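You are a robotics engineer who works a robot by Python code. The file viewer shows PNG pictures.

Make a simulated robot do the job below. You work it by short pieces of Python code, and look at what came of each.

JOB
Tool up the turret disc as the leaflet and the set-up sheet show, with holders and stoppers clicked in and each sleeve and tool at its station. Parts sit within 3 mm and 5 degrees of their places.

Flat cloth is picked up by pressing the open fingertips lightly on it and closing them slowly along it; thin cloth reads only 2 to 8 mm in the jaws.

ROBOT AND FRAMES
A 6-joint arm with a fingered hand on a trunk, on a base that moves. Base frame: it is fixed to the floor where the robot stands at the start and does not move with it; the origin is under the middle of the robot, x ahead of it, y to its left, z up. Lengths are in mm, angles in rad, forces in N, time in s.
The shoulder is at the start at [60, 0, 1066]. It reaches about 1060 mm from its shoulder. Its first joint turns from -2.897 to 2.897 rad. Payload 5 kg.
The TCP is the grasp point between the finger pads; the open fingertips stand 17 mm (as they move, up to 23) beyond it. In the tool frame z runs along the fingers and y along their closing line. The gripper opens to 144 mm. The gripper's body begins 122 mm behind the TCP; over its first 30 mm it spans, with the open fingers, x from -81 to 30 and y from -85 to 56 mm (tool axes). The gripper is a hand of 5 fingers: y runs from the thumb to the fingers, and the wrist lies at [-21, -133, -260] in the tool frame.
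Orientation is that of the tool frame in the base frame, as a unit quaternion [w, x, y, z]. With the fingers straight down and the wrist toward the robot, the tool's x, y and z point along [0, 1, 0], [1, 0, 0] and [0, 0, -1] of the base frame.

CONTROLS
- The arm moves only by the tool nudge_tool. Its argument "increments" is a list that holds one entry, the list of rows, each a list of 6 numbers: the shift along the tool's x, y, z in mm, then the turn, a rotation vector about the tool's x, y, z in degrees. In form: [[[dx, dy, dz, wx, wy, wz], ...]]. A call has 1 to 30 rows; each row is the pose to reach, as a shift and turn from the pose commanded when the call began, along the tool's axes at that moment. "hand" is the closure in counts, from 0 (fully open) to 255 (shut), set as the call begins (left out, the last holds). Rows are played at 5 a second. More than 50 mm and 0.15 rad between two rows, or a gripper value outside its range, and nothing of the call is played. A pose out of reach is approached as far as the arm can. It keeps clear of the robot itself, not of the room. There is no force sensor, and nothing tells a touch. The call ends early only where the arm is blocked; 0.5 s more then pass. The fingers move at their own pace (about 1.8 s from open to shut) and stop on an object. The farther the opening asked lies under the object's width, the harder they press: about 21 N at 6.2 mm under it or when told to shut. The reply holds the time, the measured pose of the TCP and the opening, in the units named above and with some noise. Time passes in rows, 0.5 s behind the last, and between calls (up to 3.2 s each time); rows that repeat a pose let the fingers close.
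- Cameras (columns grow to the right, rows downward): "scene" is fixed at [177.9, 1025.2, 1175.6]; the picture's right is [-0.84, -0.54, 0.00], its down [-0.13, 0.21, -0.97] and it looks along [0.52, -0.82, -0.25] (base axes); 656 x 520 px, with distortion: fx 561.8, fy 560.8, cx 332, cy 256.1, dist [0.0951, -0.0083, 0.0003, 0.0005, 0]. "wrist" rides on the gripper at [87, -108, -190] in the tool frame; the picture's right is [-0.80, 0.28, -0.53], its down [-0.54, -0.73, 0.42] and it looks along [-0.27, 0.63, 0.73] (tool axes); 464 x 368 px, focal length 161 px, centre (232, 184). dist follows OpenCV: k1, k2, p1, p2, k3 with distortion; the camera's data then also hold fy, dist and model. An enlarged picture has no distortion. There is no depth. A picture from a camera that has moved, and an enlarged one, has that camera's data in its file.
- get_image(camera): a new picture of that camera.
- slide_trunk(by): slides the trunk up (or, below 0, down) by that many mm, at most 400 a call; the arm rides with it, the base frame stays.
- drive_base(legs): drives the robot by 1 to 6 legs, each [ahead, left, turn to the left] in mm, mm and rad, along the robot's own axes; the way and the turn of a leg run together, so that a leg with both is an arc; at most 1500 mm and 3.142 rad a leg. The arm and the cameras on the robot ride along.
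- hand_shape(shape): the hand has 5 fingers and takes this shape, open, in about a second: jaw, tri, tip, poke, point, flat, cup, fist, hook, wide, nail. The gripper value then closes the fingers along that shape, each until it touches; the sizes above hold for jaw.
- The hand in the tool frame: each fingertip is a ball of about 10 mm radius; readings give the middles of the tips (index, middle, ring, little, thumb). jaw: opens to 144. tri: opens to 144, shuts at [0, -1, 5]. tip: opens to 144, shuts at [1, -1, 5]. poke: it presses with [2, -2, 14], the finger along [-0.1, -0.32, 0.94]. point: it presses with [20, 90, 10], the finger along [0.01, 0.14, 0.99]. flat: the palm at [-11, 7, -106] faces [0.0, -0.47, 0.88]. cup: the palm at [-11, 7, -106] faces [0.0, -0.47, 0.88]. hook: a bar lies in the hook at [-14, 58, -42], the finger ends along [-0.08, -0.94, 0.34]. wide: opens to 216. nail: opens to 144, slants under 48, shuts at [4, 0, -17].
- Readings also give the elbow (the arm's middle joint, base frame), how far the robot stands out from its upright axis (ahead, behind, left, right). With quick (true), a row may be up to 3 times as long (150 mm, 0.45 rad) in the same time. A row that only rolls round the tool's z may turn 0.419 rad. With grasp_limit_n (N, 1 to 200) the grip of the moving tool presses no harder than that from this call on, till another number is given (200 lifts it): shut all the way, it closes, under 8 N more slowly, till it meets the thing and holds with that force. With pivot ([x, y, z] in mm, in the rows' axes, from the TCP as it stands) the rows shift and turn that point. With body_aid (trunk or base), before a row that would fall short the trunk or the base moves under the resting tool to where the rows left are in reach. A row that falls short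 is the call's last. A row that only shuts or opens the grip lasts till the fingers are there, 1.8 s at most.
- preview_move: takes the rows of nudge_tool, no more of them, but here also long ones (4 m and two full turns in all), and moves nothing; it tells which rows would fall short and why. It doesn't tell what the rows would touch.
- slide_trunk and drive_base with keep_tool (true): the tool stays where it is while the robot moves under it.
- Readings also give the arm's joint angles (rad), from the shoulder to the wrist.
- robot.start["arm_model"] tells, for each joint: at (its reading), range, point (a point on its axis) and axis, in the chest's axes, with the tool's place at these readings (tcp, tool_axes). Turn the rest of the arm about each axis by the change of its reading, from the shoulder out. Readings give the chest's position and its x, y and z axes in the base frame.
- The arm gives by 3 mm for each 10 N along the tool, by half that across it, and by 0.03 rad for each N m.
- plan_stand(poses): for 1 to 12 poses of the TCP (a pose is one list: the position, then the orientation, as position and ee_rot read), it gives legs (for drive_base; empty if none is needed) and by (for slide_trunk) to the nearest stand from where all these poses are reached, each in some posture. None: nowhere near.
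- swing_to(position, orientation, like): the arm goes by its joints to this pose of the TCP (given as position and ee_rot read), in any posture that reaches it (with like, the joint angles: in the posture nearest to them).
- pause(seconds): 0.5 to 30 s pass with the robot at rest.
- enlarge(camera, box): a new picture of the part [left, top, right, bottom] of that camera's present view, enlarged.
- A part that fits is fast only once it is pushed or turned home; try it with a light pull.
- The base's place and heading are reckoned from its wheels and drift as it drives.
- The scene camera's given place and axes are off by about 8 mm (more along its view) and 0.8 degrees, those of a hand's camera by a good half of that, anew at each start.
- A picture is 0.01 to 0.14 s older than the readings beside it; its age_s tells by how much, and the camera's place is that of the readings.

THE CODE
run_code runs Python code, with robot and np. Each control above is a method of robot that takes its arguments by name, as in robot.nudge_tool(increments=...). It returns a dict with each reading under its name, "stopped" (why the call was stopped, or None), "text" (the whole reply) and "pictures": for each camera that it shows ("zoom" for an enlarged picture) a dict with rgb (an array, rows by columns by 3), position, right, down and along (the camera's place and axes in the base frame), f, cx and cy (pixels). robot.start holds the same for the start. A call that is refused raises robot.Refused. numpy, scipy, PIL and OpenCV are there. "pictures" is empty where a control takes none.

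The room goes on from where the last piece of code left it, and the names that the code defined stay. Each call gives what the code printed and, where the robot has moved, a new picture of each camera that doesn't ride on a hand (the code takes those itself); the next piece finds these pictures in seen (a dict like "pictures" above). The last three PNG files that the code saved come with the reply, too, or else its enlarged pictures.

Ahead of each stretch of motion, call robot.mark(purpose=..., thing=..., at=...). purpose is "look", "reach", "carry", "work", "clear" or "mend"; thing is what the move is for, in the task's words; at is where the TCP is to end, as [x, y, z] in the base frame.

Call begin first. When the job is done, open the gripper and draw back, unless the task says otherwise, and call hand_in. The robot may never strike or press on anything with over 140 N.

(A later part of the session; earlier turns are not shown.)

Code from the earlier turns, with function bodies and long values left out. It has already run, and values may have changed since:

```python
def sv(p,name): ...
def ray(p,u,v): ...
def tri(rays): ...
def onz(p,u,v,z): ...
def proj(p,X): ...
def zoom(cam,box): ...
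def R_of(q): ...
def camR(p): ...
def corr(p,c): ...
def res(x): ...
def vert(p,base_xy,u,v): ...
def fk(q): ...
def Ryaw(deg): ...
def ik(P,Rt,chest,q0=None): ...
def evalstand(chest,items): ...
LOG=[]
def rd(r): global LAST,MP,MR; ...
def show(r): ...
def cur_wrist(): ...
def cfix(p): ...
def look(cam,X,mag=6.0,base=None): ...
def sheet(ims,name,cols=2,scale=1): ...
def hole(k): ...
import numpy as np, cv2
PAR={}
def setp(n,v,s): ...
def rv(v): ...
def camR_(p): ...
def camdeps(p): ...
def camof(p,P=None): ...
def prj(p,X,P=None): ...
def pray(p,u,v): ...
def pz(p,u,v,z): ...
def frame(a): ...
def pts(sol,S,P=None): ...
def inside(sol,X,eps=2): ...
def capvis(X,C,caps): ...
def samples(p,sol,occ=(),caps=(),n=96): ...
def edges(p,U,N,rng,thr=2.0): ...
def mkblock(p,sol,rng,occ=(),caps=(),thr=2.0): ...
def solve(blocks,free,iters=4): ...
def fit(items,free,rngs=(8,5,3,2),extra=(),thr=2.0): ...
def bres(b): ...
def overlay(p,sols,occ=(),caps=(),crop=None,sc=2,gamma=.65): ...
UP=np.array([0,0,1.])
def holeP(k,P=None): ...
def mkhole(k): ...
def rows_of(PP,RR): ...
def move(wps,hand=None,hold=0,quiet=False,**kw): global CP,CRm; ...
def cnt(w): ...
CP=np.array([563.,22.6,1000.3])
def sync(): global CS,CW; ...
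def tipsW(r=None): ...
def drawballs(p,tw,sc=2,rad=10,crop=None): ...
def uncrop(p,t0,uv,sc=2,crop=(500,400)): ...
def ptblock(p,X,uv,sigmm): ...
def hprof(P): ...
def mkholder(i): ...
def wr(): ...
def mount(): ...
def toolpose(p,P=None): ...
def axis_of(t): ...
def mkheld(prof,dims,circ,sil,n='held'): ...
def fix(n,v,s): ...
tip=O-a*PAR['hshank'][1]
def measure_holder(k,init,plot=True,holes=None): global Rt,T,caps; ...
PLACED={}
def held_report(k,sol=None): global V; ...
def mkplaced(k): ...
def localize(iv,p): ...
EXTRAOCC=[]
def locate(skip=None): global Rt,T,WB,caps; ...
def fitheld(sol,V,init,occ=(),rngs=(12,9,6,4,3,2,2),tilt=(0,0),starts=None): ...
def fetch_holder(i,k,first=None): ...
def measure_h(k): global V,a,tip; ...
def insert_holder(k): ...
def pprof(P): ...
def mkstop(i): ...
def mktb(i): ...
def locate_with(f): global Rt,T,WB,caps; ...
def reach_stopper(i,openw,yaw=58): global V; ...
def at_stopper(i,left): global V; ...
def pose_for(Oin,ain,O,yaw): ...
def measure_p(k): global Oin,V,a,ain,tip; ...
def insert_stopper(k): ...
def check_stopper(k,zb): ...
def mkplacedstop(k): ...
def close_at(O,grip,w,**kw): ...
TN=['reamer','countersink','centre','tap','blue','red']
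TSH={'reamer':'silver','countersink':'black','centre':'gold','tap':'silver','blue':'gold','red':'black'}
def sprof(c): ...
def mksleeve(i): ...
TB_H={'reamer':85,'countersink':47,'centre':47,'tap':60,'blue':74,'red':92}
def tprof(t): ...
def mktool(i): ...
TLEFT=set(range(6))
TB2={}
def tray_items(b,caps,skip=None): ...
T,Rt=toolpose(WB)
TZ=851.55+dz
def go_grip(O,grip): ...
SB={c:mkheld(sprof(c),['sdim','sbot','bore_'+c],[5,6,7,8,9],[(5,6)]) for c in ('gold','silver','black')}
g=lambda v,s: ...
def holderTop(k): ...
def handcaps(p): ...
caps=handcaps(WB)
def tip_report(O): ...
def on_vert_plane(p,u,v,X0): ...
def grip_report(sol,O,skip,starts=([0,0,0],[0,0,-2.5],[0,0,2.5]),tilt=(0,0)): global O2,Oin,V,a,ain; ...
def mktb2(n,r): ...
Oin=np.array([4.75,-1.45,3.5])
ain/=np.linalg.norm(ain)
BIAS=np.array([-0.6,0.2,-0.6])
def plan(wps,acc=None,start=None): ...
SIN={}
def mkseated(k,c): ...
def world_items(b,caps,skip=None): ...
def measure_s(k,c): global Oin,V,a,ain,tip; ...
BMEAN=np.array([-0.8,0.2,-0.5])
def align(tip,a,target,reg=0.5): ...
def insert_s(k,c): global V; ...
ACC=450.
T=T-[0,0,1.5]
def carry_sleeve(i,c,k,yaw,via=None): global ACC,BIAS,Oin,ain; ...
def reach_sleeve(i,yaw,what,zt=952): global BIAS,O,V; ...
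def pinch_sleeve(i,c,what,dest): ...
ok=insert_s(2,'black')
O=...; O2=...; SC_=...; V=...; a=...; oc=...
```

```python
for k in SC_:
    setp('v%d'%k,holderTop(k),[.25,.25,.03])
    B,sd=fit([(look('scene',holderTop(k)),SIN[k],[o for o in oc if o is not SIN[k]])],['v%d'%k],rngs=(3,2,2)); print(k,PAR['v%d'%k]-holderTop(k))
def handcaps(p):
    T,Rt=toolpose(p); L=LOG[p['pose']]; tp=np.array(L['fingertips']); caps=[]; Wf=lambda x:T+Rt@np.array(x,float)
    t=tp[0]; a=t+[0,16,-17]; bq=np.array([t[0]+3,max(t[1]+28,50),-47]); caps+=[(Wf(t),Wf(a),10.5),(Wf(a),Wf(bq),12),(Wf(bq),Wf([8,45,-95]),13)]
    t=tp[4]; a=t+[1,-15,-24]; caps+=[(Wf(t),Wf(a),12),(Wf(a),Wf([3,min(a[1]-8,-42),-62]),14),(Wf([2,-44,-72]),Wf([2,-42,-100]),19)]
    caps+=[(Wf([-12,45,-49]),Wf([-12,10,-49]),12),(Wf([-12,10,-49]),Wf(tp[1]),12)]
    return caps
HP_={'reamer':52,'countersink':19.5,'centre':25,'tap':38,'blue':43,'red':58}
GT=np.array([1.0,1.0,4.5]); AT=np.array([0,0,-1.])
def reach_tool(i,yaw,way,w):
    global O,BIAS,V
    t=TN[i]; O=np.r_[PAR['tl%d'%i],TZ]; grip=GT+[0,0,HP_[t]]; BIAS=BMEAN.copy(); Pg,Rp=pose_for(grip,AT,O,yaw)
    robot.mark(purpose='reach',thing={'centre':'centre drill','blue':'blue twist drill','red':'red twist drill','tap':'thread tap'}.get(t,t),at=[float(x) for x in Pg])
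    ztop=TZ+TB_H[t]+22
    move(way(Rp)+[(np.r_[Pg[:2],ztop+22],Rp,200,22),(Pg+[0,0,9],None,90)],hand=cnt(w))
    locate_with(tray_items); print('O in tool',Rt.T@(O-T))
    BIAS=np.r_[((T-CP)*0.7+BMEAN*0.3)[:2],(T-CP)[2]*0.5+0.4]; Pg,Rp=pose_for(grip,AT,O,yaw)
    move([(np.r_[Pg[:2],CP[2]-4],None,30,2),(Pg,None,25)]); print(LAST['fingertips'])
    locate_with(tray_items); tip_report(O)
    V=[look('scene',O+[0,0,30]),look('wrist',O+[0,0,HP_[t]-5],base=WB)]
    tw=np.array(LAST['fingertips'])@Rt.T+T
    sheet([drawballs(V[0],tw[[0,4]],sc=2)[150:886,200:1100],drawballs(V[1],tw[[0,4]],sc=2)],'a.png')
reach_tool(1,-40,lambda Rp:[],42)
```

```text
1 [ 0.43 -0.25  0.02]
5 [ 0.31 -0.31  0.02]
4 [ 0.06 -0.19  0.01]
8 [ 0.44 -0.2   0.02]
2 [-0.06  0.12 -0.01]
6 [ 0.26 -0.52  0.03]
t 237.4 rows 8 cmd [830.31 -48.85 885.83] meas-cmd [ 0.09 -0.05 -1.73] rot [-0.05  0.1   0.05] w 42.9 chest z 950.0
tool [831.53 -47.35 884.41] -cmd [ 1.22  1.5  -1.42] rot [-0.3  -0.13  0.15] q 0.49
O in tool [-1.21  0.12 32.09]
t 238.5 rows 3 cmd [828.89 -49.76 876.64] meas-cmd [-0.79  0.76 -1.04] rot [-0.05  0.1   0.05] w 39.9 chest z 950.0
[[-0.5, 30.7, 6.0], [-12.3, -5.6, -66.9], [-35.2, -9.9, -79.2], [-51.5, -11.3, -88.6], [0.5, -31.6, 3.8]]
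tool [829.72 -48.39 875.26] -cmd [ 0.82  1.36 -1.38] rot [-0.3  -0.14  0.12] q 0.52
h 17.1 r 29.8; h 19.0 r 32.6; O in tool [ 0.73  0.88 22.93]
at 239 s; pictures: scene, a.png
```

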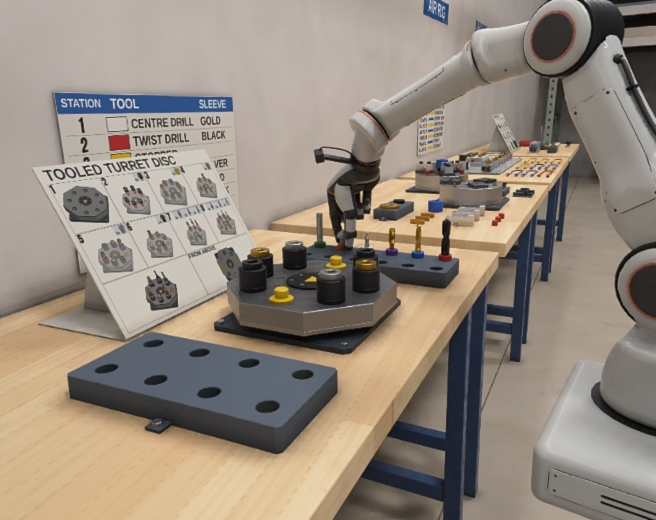

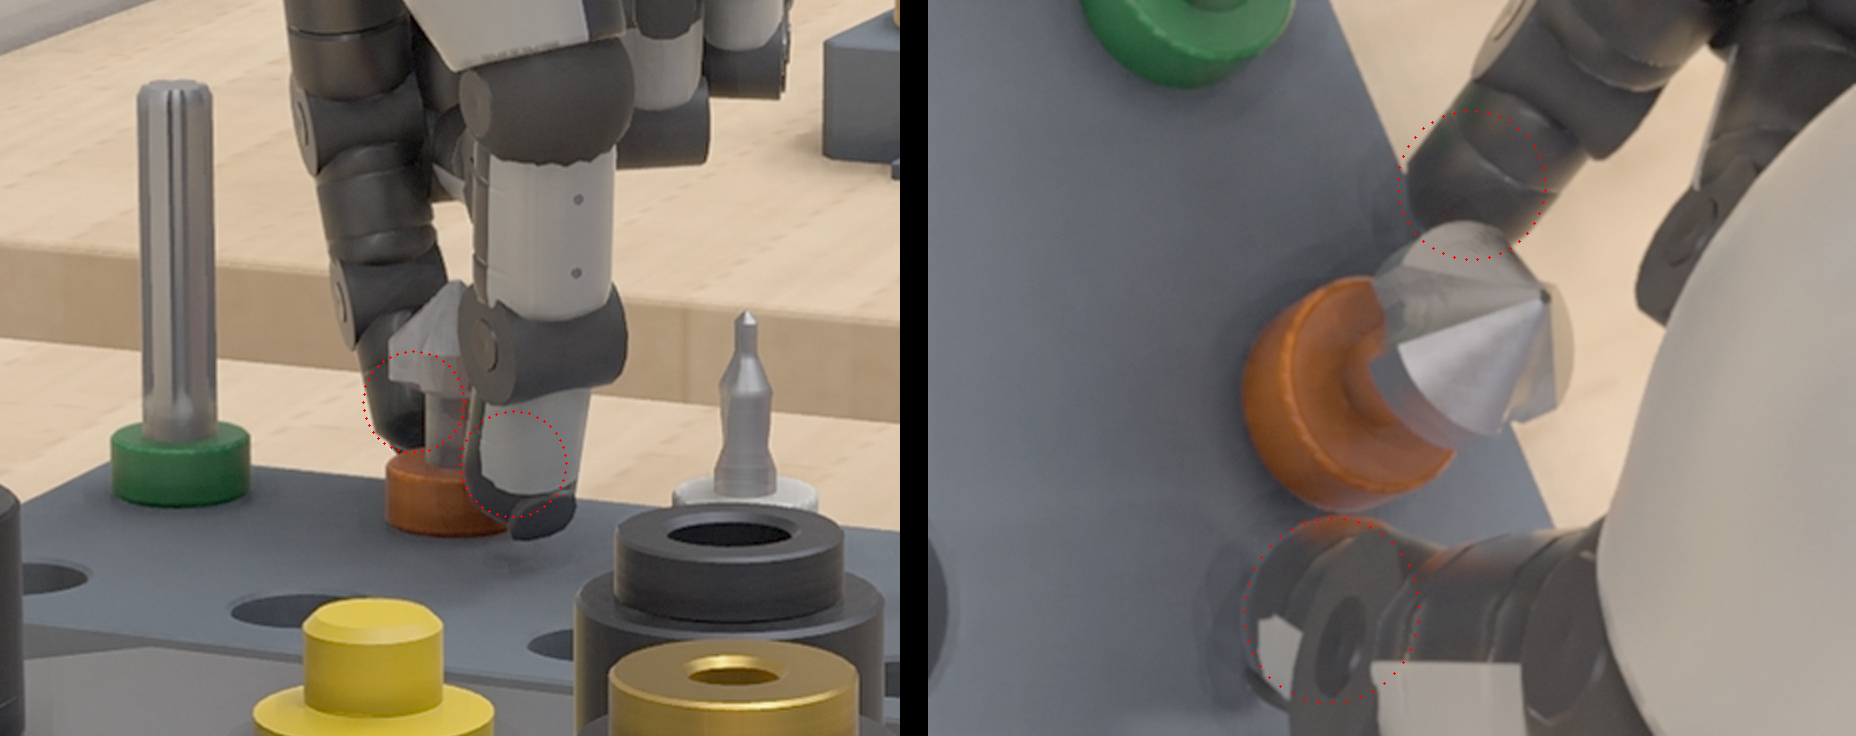

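```python
def mkheldtool(t,full=True):
    f=tprof(t); n=len(f(PAR))
    circ=[5,6,7]+([1,2] if full else []); sil=[(5,6)]+([(2,3)] if full else [])+{'reamer':[(8,9),(9,10)],'red':[(8,9)],'blue':[(8,9)],'tap':[(8,9)],'countersink':[(8,9)],'centre':[]}[t]
    return mkheld(f,['cdim','tsh_'+t,'tb_'+t],circ,sil)
TH={t:mkheldtool(t) for t in TN}; TBo={t:mkheldtool(t,False) for t in TN}
def tool_report(i,O,sol,starts=([0,0,0],[0,0,-2],[0,0,2])):
    global Oin,ain,V,O2,a
    locate_with(lambda b,caps:tray_items(b,caps,('t',i)))
    V=[look('scene',O+[0,0,20]),look('wrist',O+[0,0,8],base=WB)]; oc=list(PLACED.values())+EXTRAOCC
    O2,a=fitheld(sol,V,O,oc,rngs=(10,8,6,4,3,2,2),starts=starts)
    Oin=Rt.T@(O2-T); ain=Rt.T@a; print('O',O2,'moved',O2-O,'tilt',PAR['held'][3:],'in tool',Oin,ain)
    for t in np.array(LAST['fingertips'])[[0,4]]:
        d=T+Rt@t-O2; print('h %.1f r %.1f'%(d@a,np.linalg.norm(d-(d@a)*a)),end='; ')
    print()
    sheet([overlay(V[0],[sol],oc,caps,crop=(800,736),sc=2),overlay(V[1],[sol],(),caps,crop=(928,736),sc=2)],'a.png')
NAME={'centre':'centre drill','blue':'blue twist drill','red':'red twist drill','tap':'thread tap','reamer':'reamer','countersink':'countersink'}
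def seatT(k): return PAR['v%d'%k][:3]+[0,0,PAR['sdim'][1]]
def pinch_tool(i,k,w,F):
    t=TN[i]
    move([],hand=cnt(w),grasp_limit_n=F); show(LAST)
    tool_report(i,O,TBo[t],starts=([0,0,0],))
    sh=(O-(O2+a*HP_[t]))[:2]; sh=np.clip(sh,-2,2)
    robot.mark(purpose='carry',thing='%s to station %d'%(NAME[t],k),at=[float(x) for x in seatT(k)+[0,0,HP_[t]+4.5]])
    r=move([(CP+np.r_[sh,3],None,20,1),(CP+np.r_[sh,20],None,40)]); show(r)
    tool_report(i,O+[0,0,19.5],TBo[t])
pinch_tool(1,6,6,13)
```

```text
t 239.6 rows 1 cmd [828.89 -49.76 876.64] meas-cmd [1.11 0.26 0.26] rot [-0.3   0.11  0.05] w 15.8 chest z 950.0
t 239.6 stop None pos [830.0, -49.5, 876.9] rot [0.002, 0.906, 0.423, -0.002] w 15.8 tips [0.8, 15.8, 4.5] [-12.8, -4.2, -71.0] [-0.7, -20.3, 4.1] q [0.332, 0.412, 0.0, 1.55, -0.578, 0.696, 0.449] chest [112.3, 207.0, 950.0]
tool [830.92 -48.96 876.97] -cmd [2.03 0.8  0.33] rot [-0.31 -0.21  0.12] q 0.55
held fit n 197 / 244 med 0.34 sd [0.1  0.16 0.13 0.61 0.46]
O [831.06 -48.73 851.95] moved [ 0.15 -0.2  -0.38] tilt [-1.07 -0.68] in tool [ 0.32 -0.2  25.02] [ 0.   -0.01 -1.  ]
h 20.3 r 16.3; h 21.2 r 19.8; 
t 240.8 rows 4 cmd [828.98 -49.92 896.64] meas-cmd [-0.98  0.22  0.46] rot [-0.3   0.11  0.05] w 13.4 chest z 949.9
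t 240.8 stop None pos [828.0, -49.7, 897.1] rot [0.002, 0.906, 0.423, -0.002] w 13.4 tips [0.8, 15.8, 4.5] [-12.3, -3.3, -82.4] [0.5, -18.8, 3.8] q [0.333, 0.394, 0.0, 1.525, -0.565, 0.742, 0.405] chest [112.5, 206.9, 949.9]
tool [829.65 -49.87 896.27] -cmd [ 0.68  0.05 -0.36] rot [-0.23 -0.19  0.13] q 0.51
held fit n 176 / 250 med 0.33 sd [0.1  0.14 0.12 0.54 0.45]
O [830.24 -49.07 870.47] moved [-0.67 -0.55 -1.36] tilt [2.11 0.07] in tool [ 1.01 -0.19 25.8 ] [-0.03  0.03 -1.  ]
h 21.8 r 15.4; h 21.4 r 19.3;
at 241 s; pictures: scene, a.png
```

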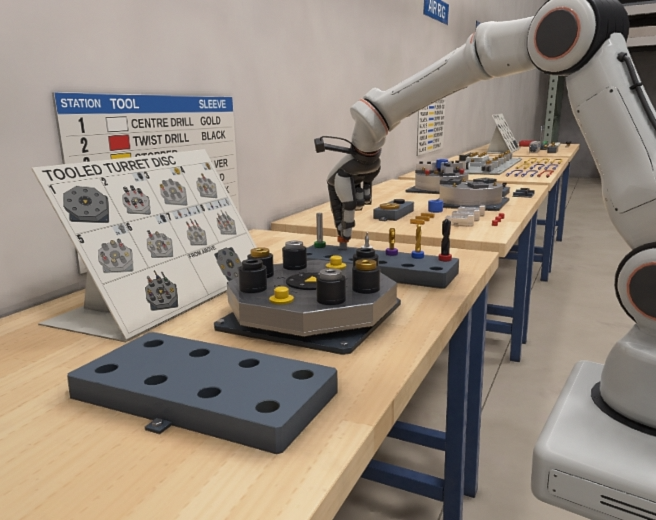

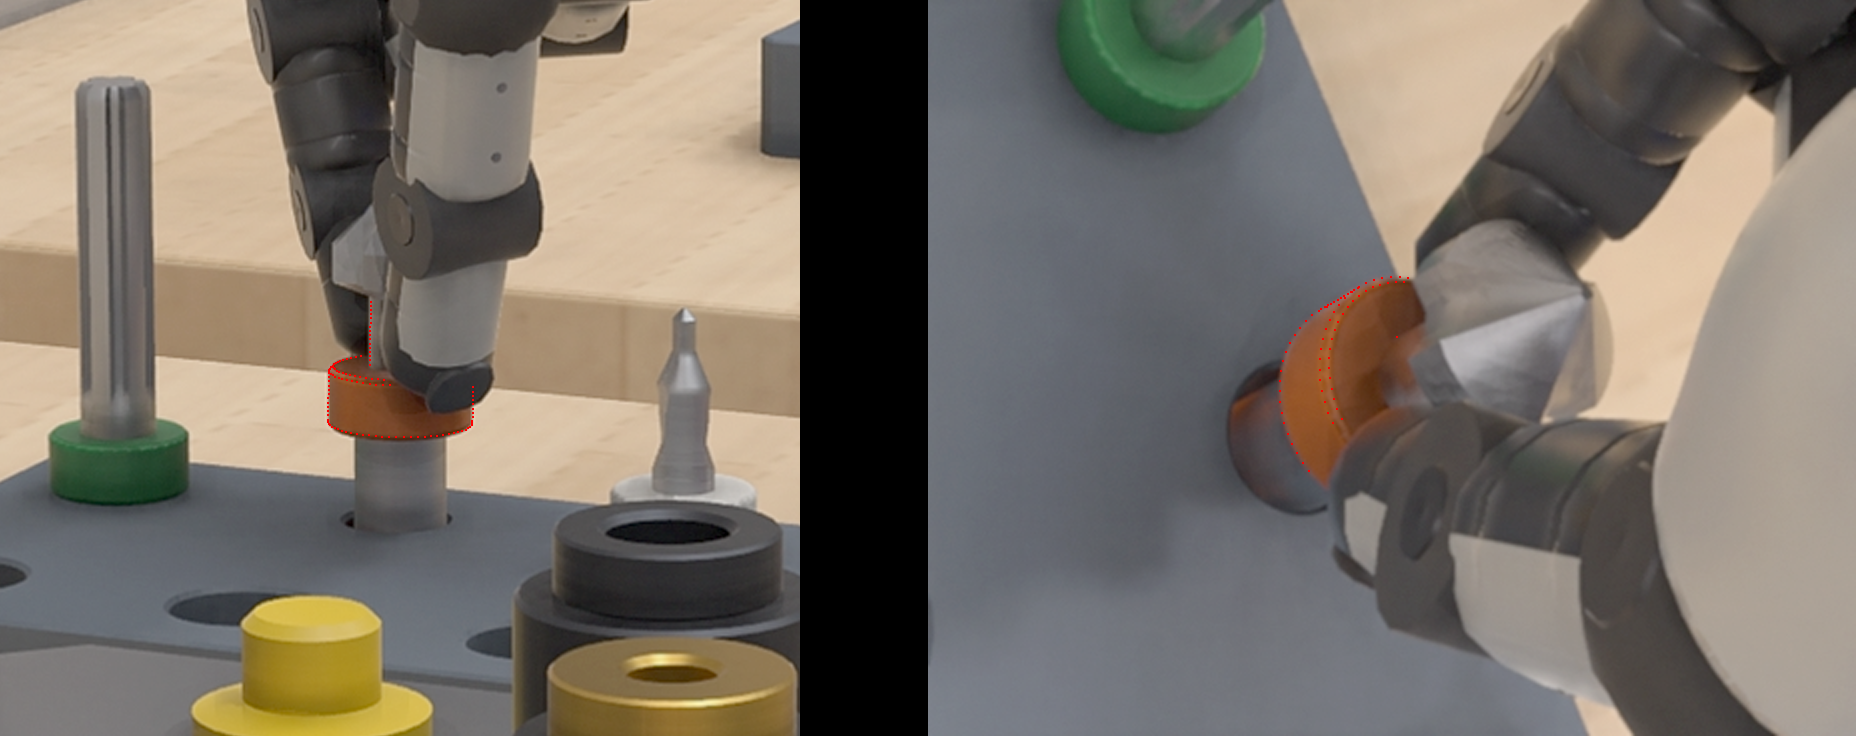

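```python
TLEN=30.
TIN={}
def carry_tool(i,k,yaw,way=None,hover=5.):
    global ACC,BIAS,Oin,ain
    t=TN[i]; pc=O2+HP_[t]*a; sh=np.clip((O-pc)[:2],-2,2); up=TZ+TLEN+6-O2[2]
    Oin=Rt.T@(pc-T)+[0,0,HP_[t]]; ain=AT.copy(); BIAS=BMEAN.copy()
    Ph,Rd=pose_for(Oin,ain,seatT(k)+[0,0,TLEN+hover],yaw); p0=CP+np.r_[sh,0]; zc=Ph[2]+8
    first=np.array((way or [Ph[:2]])[0],float); d=first-CP[:2]; d/=np.linalg.norm(d)
    ws=[(p0+[0,0,1.5],None,15,0.7),(p0+[0,0,up],None,45),(np.r_[p0[:2],max(zc-45,p0[2]+up+20)],None,140,22),(np.r_[p0[:2]+d*50,zc],None,180,25)]
    ws+=[(np.r_[w,zc],Rd,200,45) for w in (way or [])]+[(np.r_[Ph[:2],zc],Rd,200,8),(Ph,None,60)]
    ACC=350.; move(ws); ACC=450.
    TLEFT.discard(i); TB2['tl%d'%i]=mktb2('tl%d'%i,PAR['bore_'+TSH[t]][0]+0.65)
def world_items(b,caps,skip=None):
    occ=list(PLACED.values())+list(EXTRAOCC); iv=[]
    for j in PLACED:
        p=look('wrist',PAR['s%d'%j][:3]+[0,0,(32 if j not in(3,7) else 8)],base=b)
        if j!=skip: iv.append((p,PLACED[j],occ,caps))
        if j in SIN and j!=skip: iv.append((p,SIN[j],occ,caps))
    return iv
def measure_t(i,k,dims=True):
    global tip,a,V,Oin,ain
    t=TN[i]; locate(skip=k); H=seatT(k)
    V=[look('scene',H+[0,0,40]),look('wrist',H+[0,0,22],base=WB)]
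    aw=Rt@ain; oc=list(PLACED.values())+EXTRAOCC
    O_,a=fitheld(TBo[t],V,T+Rt@Oin,oc,tilt=np.degrees([-aw[1],aw[0]]))
    its=[(v,TH[t],oc,caps) for v in V]
    if dims: fit(its,['tsh_'+t],rngs=(10,7,4))
    B,sd=fit(its,['held']+(['tsh_'+t,'tb_'+t] if dims else []),rngs=(5,3,2,2))
    O_=PAR['held'][:3].copy(); a=axis_of(PAR['held'][3:]); tip=O_-a*PAR['tsh_'+t][1]
    Oin=Rt.T@(O_-T); ain=Rt.T@a
    print('shank',PAR['tsh_'+t],'tip-hole',tip-H,'tilt',PAR['held'][3:],'sd',sd['held'],'in tool',Oin,ain)
    sheet([overlay(v,[TH[t],SIN[k]],oc+[TH[t]],caps,crop=(700,736)) for v in V],'a.png')
for t in TN: fix('tsh_'+t,[PAR['bore_'+TSH[t]][0]-.2,28,1.0],[.4,3,.1])
carry_tool(1,6,25); measure_t(1,6)
```

```text
t 245.4 rows 18 cmd [763.58 352.6  990.84] meas-cmd [ 0.22 -0.7   0.26] rot [ 0.09  0.35 -0.09] w 14.5 chest z 950.2
tool [763.43 353.26 989.86] -cmd [-0.15  0.66 -0.97] rot [0.06 0.5  0.07] q 0.31
held fit n 197 / 262 med 0.30 sd [0.11 0.08 0.11 0.44 0.4 ]
shank [ 9.01 30.03  0.96] tip-hole [-2.61  0.21  5.87] tilt [-0.09  2.52] sd [0.05 0.05 0.07 0.14 0.15] in tool [ 0.98 -1.27 24.5 ] [-0.01  0.03 -1.  ]
at 245 s; pictures: scene, a.png
```

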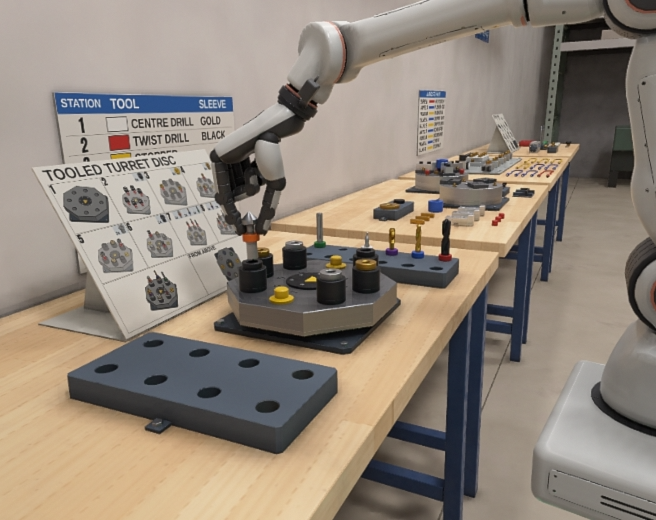

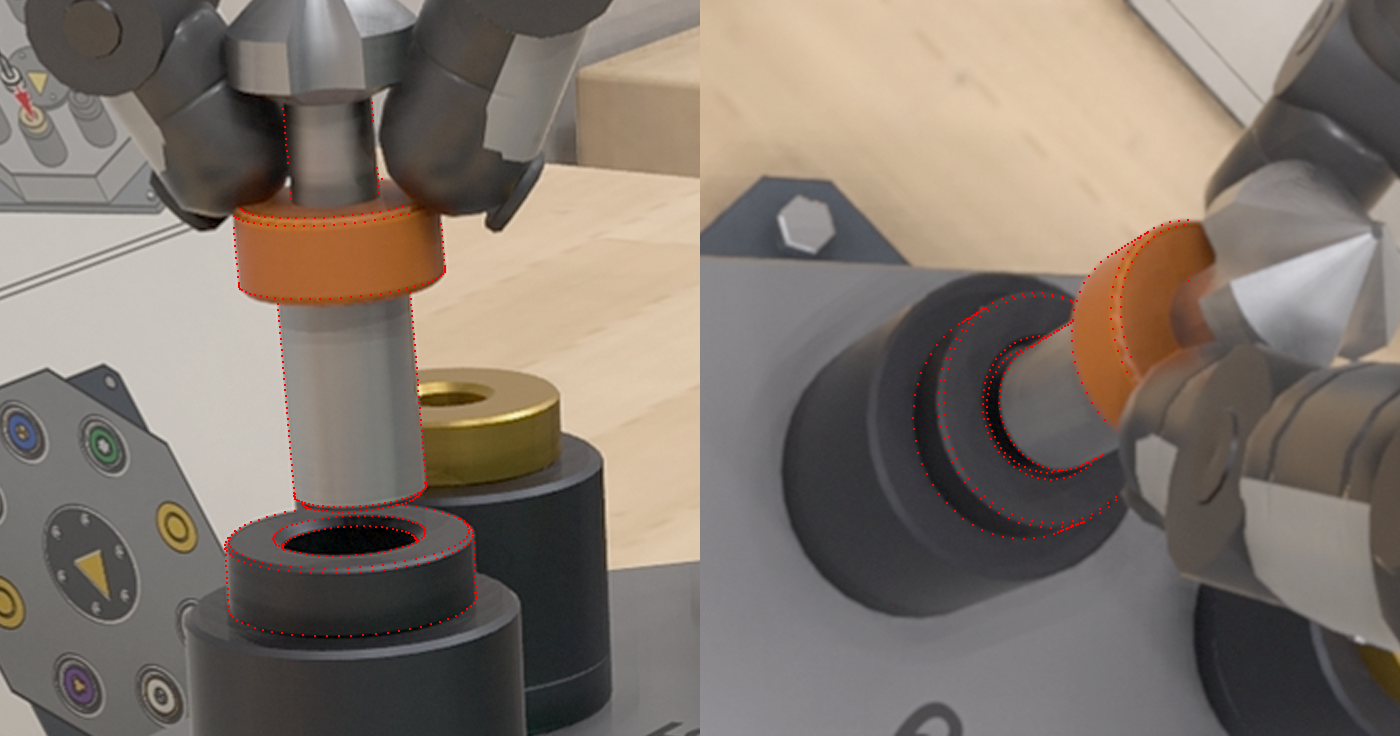

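```python
def approach_t(i,k):
    P1,R1=align(tip,a,seatT(k)+[0,0,3.0]); move([(P1,R1,25)]); measure_t(i,k,dims=False)
def insert_t(i,k):
    global V
    t=TN[i]; L=PAR['tsh_'+t][1]; H=seatT(k); gap=(tip-H)[2]; P1,R1=align(tip,a,H+[0,0,max(gap-1.2,1.2)],reg=0.25); Pf=P1-[0,0,max(gap-1.2,1.2)+L]
    move([(P1,R1,12,0.5),(P1-[0,0,7],None,15),(Pf+[0,0,3],None,35),(Pf-[0,0,1.2],None,20)])
    locate(skip=None); oc=list(PLACED.values())+EXTRAOCC
    V=[look('scene',H+[0,0,20]),look('wrist',H+[0,0,8],base=WB)]
    O_,a_=fitheld(TBo[t],V,H,oc,rngs=(8,6,4,3,2,2),starts=[[0,0,0],[0,0,2]])
    print('part-seat',O_-H,'tilt',PAR['held'][3:],'in tool',Rt.T@(O_-T))
    sheet([overlay(v,[TBo[t]],oc,caps,crop=(640,640)) for v in V],'b.png')
    ok=np.abs(O_-H).max()<1.2
    if ok:
        n='t%d'%k; setp(n,H,.3); f=tprof(t); TIN[k]=dict(deps=[n,'cdim'],fn=lambda P,n=n,f=f:(P[n][:3],UP,f(P)),circ=[5,6,7],sil=[(5,6)]); EXTRAOCC.append(TIN[k])
    print('OK' if ok else 'CHECK'); return ok
approach_t(1,6)
```

```text
t 246.5 rows 4 cmd [764.12 352.53 987.82] meas-cmd [ 0.08 -0.23  0.08] rot [-0.08  0.2   0.06] w 14.2 chest z 950.2
tool [763.93 352.9  987.04] -cmd [-0.19  0.36 -0.77] rot [-0.    0.37  0.08] q 0.31
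held fit n 220 / 282 med 0.30 sd [0.1  0.08 0.1  0.42 0.39]
shank [ 9.01 30.03  0.96] tip-hole [0.32 0.3  2.88] tilt [-0.1   0.16] sd [0.05 0.05 0.05 0.12 0.13] in tool [ 1.35 -1.03 24.58] [-0.01  0.04 -1.  ]
at 247 s; pictures: scene, a.png
```

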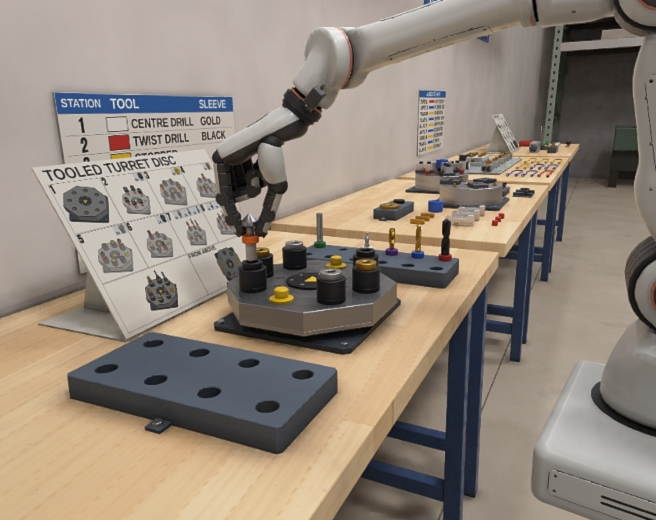

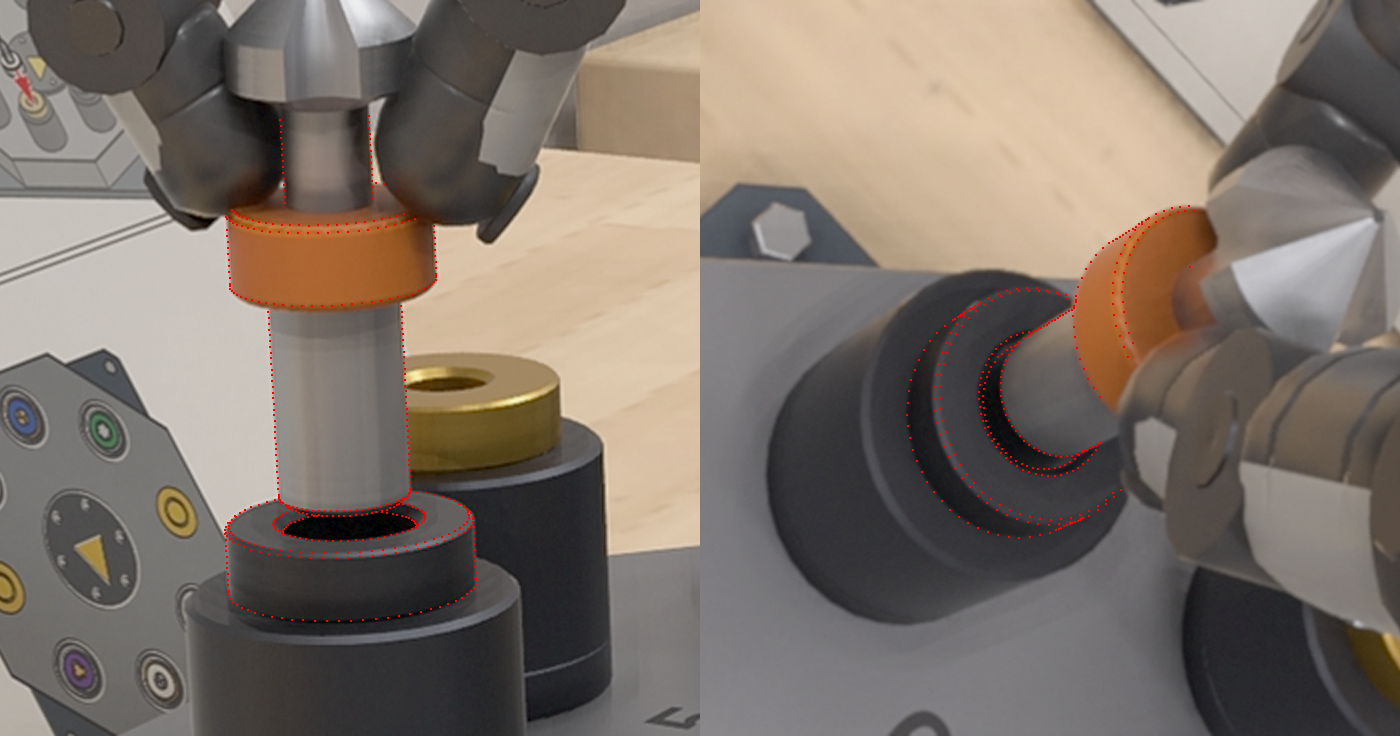

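```python
insert_t(1,6)
```

```text
t 248.4 rows 8 cmd [763.8  352.18 953.64] meas-cmd [ 1.   -0.28  0.26] rot [-0.01 -0.02  0.01] w 14.4 chest z 950.2
tool [763.77 352.5  954.22] -cmd [-0.03  0.32  0.58] rot [0.05 0.12 0.08] q 0.34
held fit n 185 / 261 med 0.37 sd [0.11 0.09 0.11 0.45 0.42]
part-seat [ 0.22  0.45 -0.16] tilt [1.03 0.58] in tool [ 1.83 -1.03 24.81]
OK
at 248 s; pictures: scene, b.png
```

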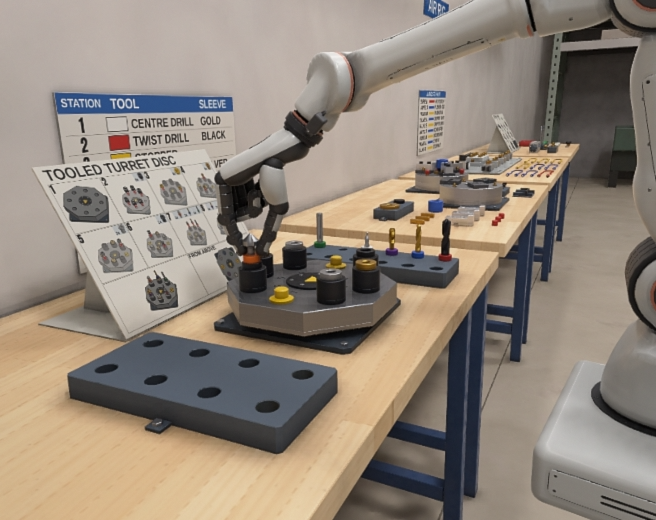

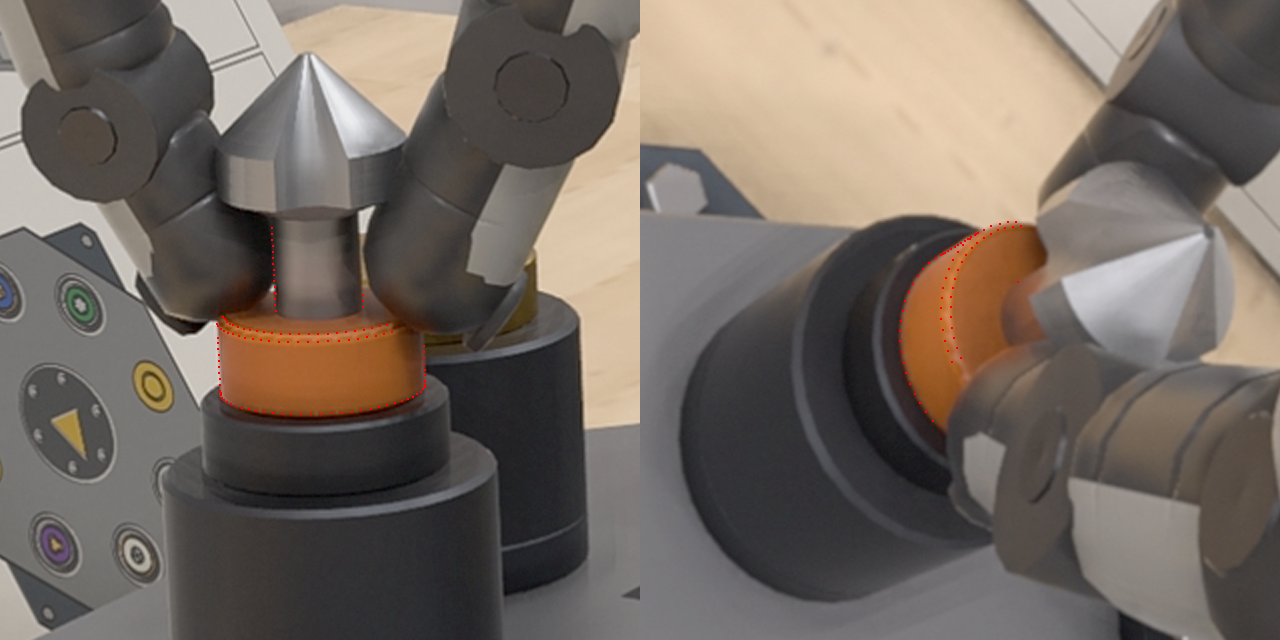

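```python
GT=np.array([1.0,-0.3,4.5])
def release_tool(i,k,w):
    t=TN[i]; z=seatT(k)[2]+TB_H[t]+26
    robot.mark(purpose='clear',thing='%s at station %d'%(NAME[t],k),at=[float(x) for x in np.r_[CP[:2],z]])
    r=move([],hand=cnt(w),quiet=True); print('w',r['gripper_width'])
    if r['gripper_width']<w-7: r=move([],hand=cnt(w),quiet=True); print('w',r['gripper_width'])
    return z
z=release_tool(1,6,42)
reach_tool(4,-40,lambda Rp:[(np.r_[CP[:2],z+12],None,110,14),(np.r_[PAR['tl4']+[20,75],985],Rp,230,30)],42)
```

```text
w 42.8
t 255.1 rows 19 cmd [652.55 -71.85 909.33] meas-cmd [-0.15 -1.05 -0.93] rot [-0.2   0.16  0.05] w 42.8 chest z 949.9
tool [652.86 -71.11 909.  ] -cmd [ 0.31  0.74 -0.33] rot [-0.39  0.09  0.05] q 0.38
O in tool [ 0.22 -0.99 56.67]
t 256.0 rows 3 cmd [651.77 -72.23 899.59] meas-cmd [ 0.03 -0.57  1.81] rot [ 0.01  0.26 -0.1 ] w 42.8 chest z 949.9
[[0.6, 31.3, 5.8], [-11.9, -6.0, -67.2], [-34.8, -10.0, -79.3], [-50.6, -11.8, -87.9], [-0.2, -31.8, 4.2]]
tool [652.61 -71.41 900.53] -cmd [0.84 0.81 0.94] rot [-0.32  0.13  0.01] q 0.38
h 42.5 r 32.1; h 43.9 r 31.0; O in tool [ 0.54 -0.9  48.2 ]
at 256 s; pictures: scene, a.png
```

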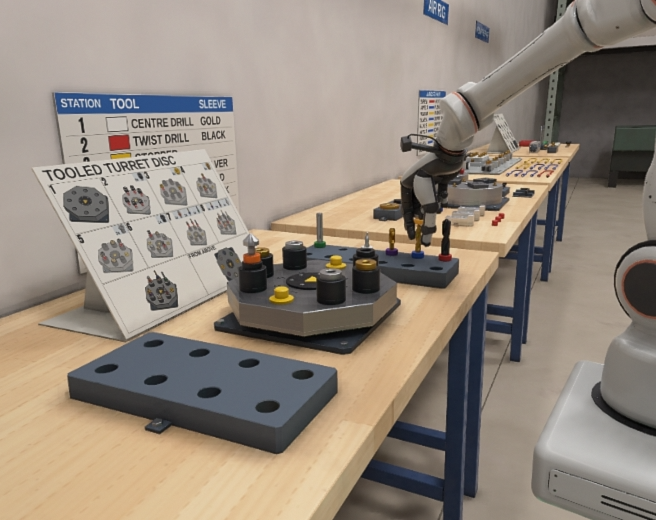

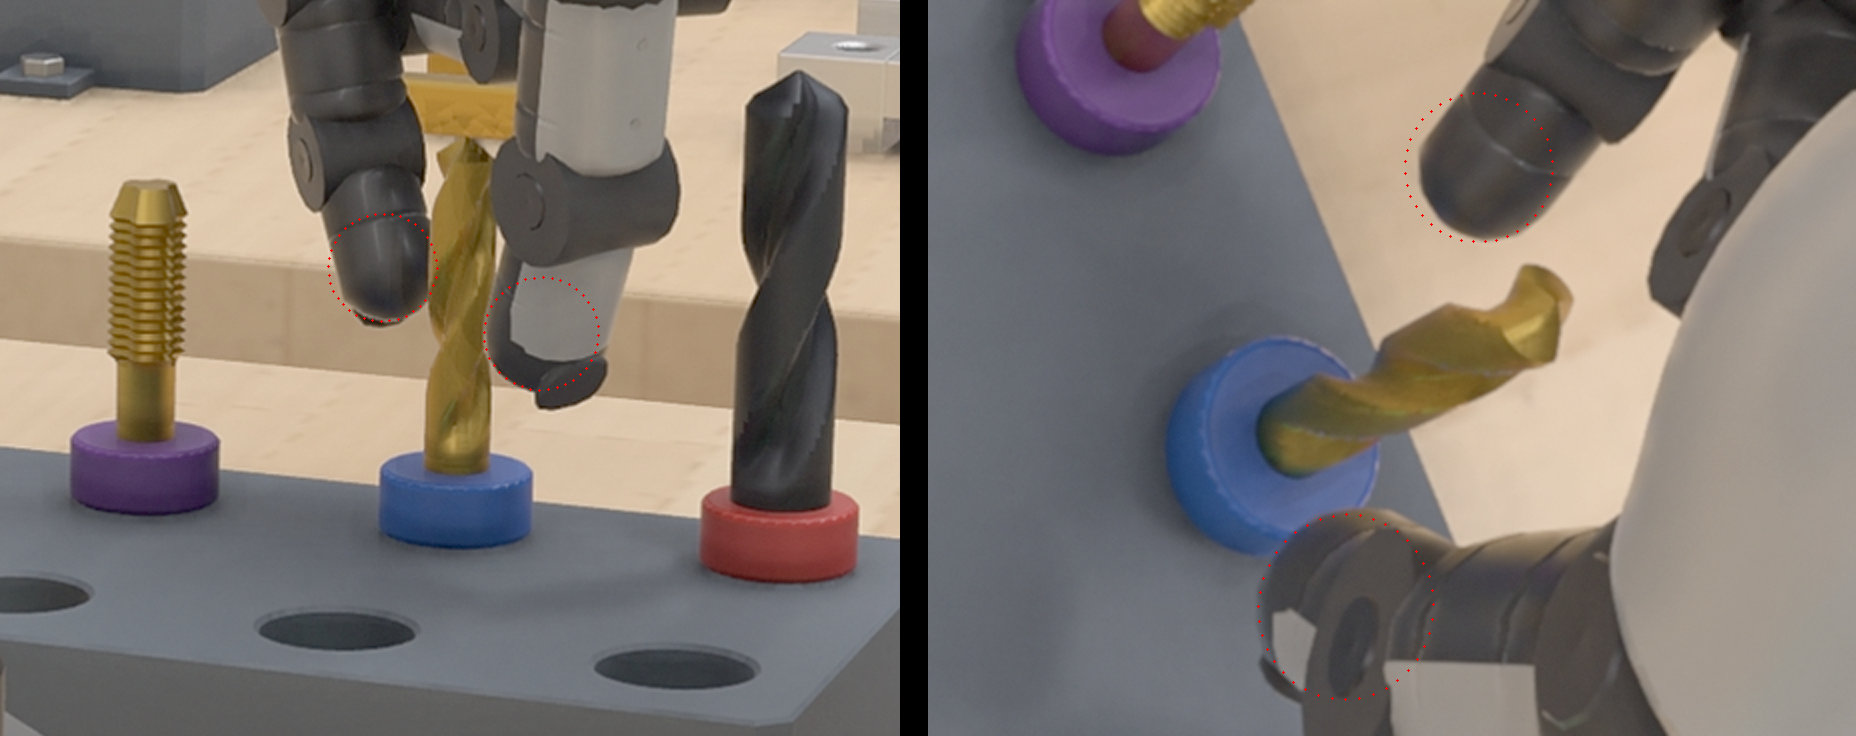

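```python
pinch_tool(4,5,0,14)
```

```text
t 258.1 rows 1 cmd [651.77 -72.23 899.59] meas-cmd [ 0.13 -0.47  1.41] rot [-0.2   0.16  0.16] w 5.0 chest z 949.8
t 258.1 stop None pos [651.9, -72.7, 901.0] rot [0.001, 0.906, 0.424, -0.002] w 5.0 tips [2.3, 12.0, 5.4] [-11.8, -5.2, -75.9] [-0.8, -14.8, 4.8] q [0.522, -0.016, 0.0, 2.037, -0.375, 0.572, 0.195] chest [112.1, 207.2, 949.8]
tool [652.77 -71.43 899.97] -cmd [1.   0.8  0.38] rot [-0.36  0.1   0.03] q 0.39
held fit n 343 / 440 med 0.35 sd [0.06 0.1  0.07 0.33 0.27]
O [651.74 -70.42 852.79] moved [-0.42  0.26  0.46] tilt [2.15 1.7 ] in tool [ 0.39 -1.57 47.18] [-0.02  0.05 -1.  ]
h 42.4 r 11.8; h 41.7 r 15.3; 
t 259.4 rows 4 cmd [650.92 -70.88 919.59] meas-cmd [ 0.18 -1.02  1.61] rot [-0.1   0.21  0.05] w 4.9 chest z 949.9
t 259.4 stop None pos [651.1, -71.9, 921.2] rot [0.0, 0.906, 0.423, -0.002] w 4.9 tips [2.3, 12.0, 5.4] [-12.1, -2.8, -83.6] [-0.8, -14.8, 4.8] q [0.522, -0.04, 0.0, 2.011, -0.372, 0.628, 0.159] chest [112.1, 207.2, 949.9]
tool [651.22 -70.43 920.95] -cmd [0.3  0.45 1.36] rot [-0.44 -0.    0.03] q 0.37
held fit n 302 / 443 med 0.39 sd [0.07 0.11 0.07 0.33 0.28]
O [651.06 -70.21 873.52] moved [-1.1   0.48  1.69] tilt [1.34 0.21] in tool [ 0.35 -0.5  47.43] [-0.02  0.02 -1.  ]
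h 42.3 r 11.9; h 42.3 r 15.3;
at 259 s; pictures: scene, a.png
```

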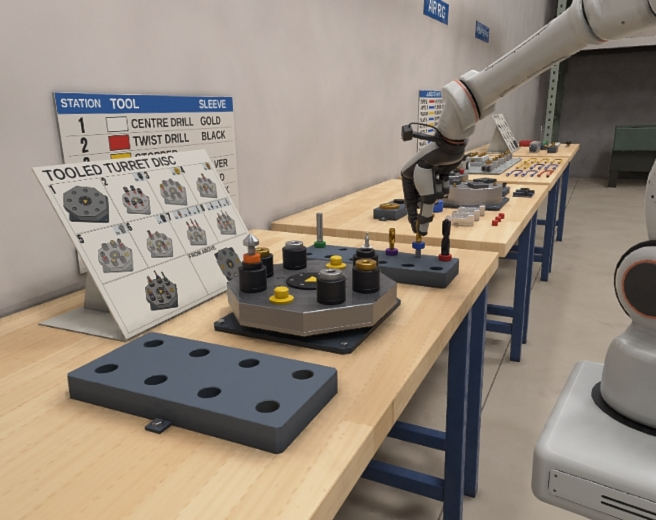

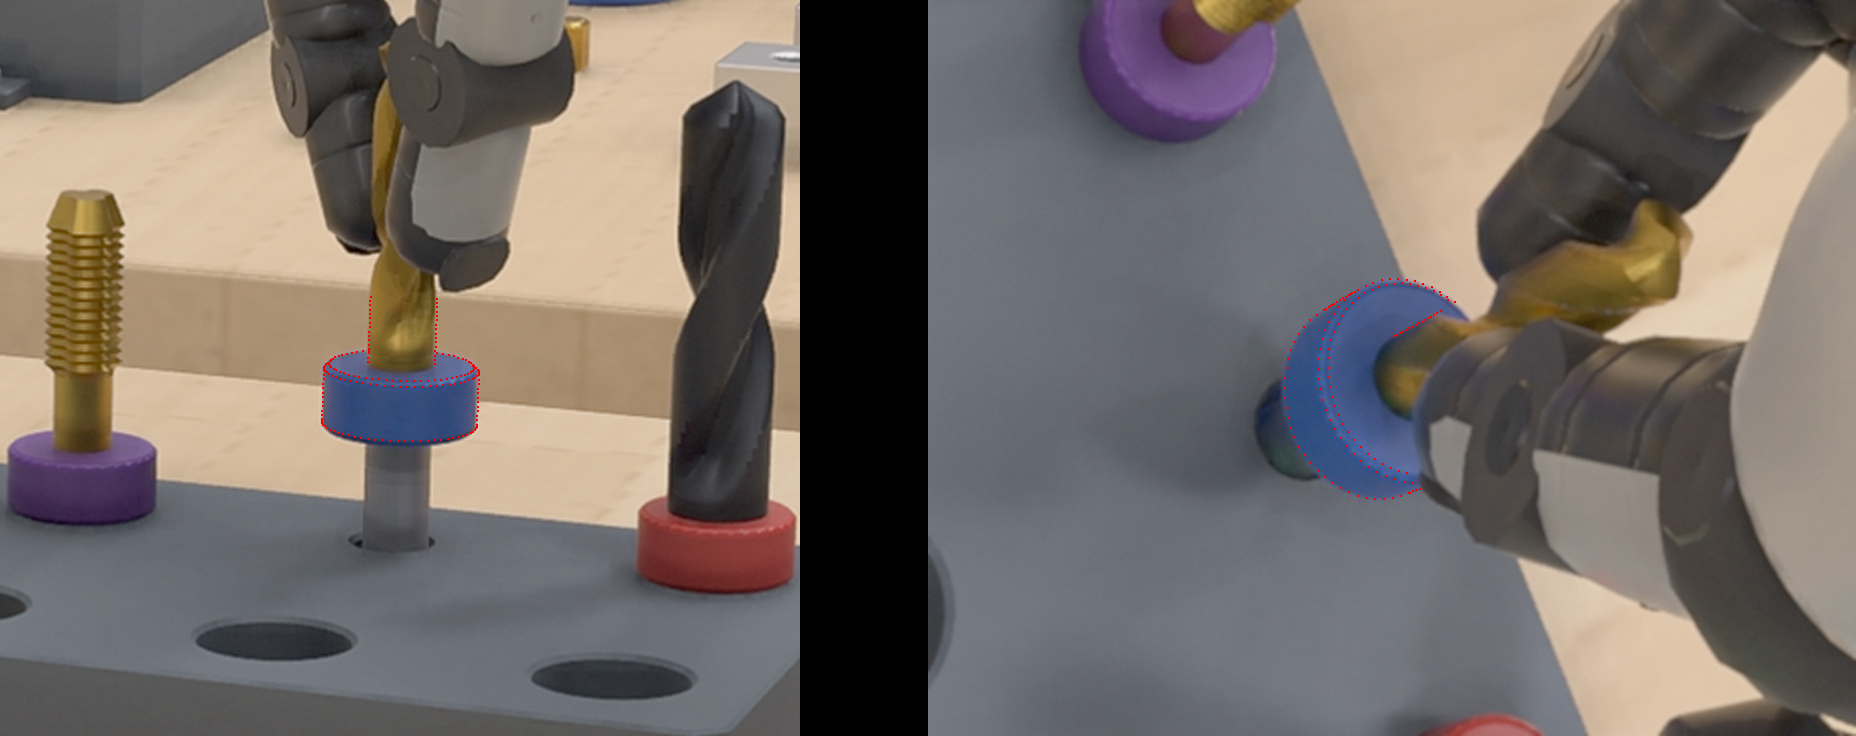

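```python
for t in TN:
    if t!='countersink': fix('tsh_'+t,[{'gold':6,'silver':7.5,'black':9}[TSH[t]],30,1.0],[.15,1.5,.1])
carry_tool(4,5,22); measure_t(4,5)
```

```text
t 263.9 rows 17 cmd [ 801.69  285.78 1012.46] meas-cmd [-0.09 -1.68  0.94] rot [0.13 0.19 0.02] w 4.3 chest z 950.0
tool [ 801.43  285.01 1012.1 ] -cmd [-0.26 -0.77 -0.37] rot [0.12 0.29 0.02] q 0.37
held fit n 306 / 419 med 0.42 sd [0.08 0.07 0.06 0.27 0.28]
shank [ 6.02 29.52  0.95] tip-hole [-2.95 -1.06  5.37] tilt [-0.44  1.55] sd [0.06 0.05 0.07 0.16 0.19] in tool [ 0.37 -1.77 47.71] [ 0.    0.02 -1.  ]
at 264 s; pictures: scene, a.png
```

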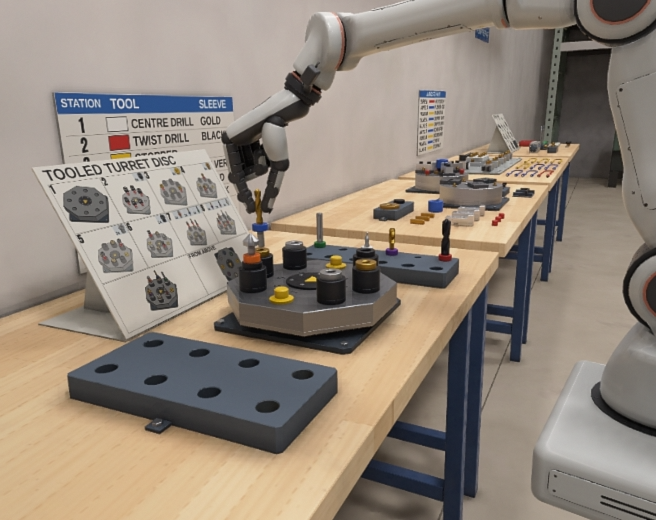

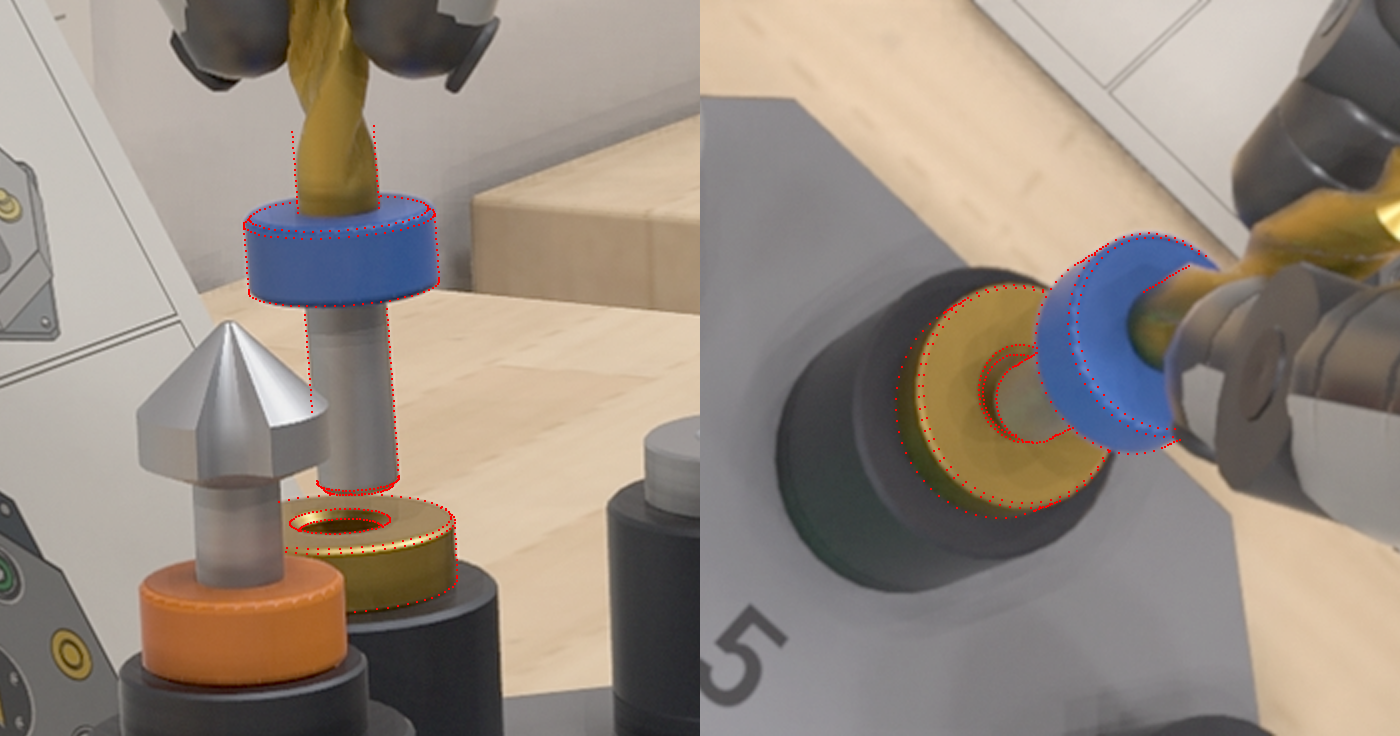

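```python
def place_t(i,k):
    if np.linalg.norm((tip-seatT(k))[:2])>1.2 or np.abs(PAR['held'][3:]).max()>1: approach_t(i,k)
    e=tip-seatT(k)
    if np.linalg.norm(e[:2])<1.3 and np.abs(PAR['held'][3:]).max()<1.3 and e[2]>1.3: return insert_t(i,k)
    print('not inserted'); return False
place_t(4,5)
```

```text
t 264.9 rows 3 cmd [ 802.82  285.76 1010.21] meas-cmd [ 0.18 -0.46  0.29] rot [-0.04  0.31  0.02] w 4.3 chest z 950.0
tool [ 802.53  285.84 1009.88] -cmd [-0.3   0.08 -0.32] rot [0.   0.42 0.01] q 0.37
held fit n 313 / 406 med 0.35 sd [0.08 0.07 0.06 0.27 0.29]
shank [ 6.02 29.52  0.95] tip-hole [0.07 0.22 3.09] tilt [-0.03  0.18] sd [0.06 0.05 0.05 0.13 0.15] in tool [ 0.33 -1.75 47.73] [-0.    0.02 -1.  ]
t 266.8 rows 8 cmd [802.64 285.47 976.44] meas-cmd [-0.24 -1.17  0.86] rot [ 0.19  0.04 -0.14] w 4.4 chest z 950.0
tool [802.87 285.94 976.57] -cmd [0.23 0.47 0.13] rot [0.19 0.16 0.02] q 0.39
held fit n 210 / 323 med 0.47 sd [0.1  0.08 0.09 0.32 0.42]
part-seat [-0.04  0.44 -0.06] tilt [-0.09  1.91] in tool [ 0.6  -2.6  47.07]
OK
at 267 s; pictures: scene, a.png, b.png
```

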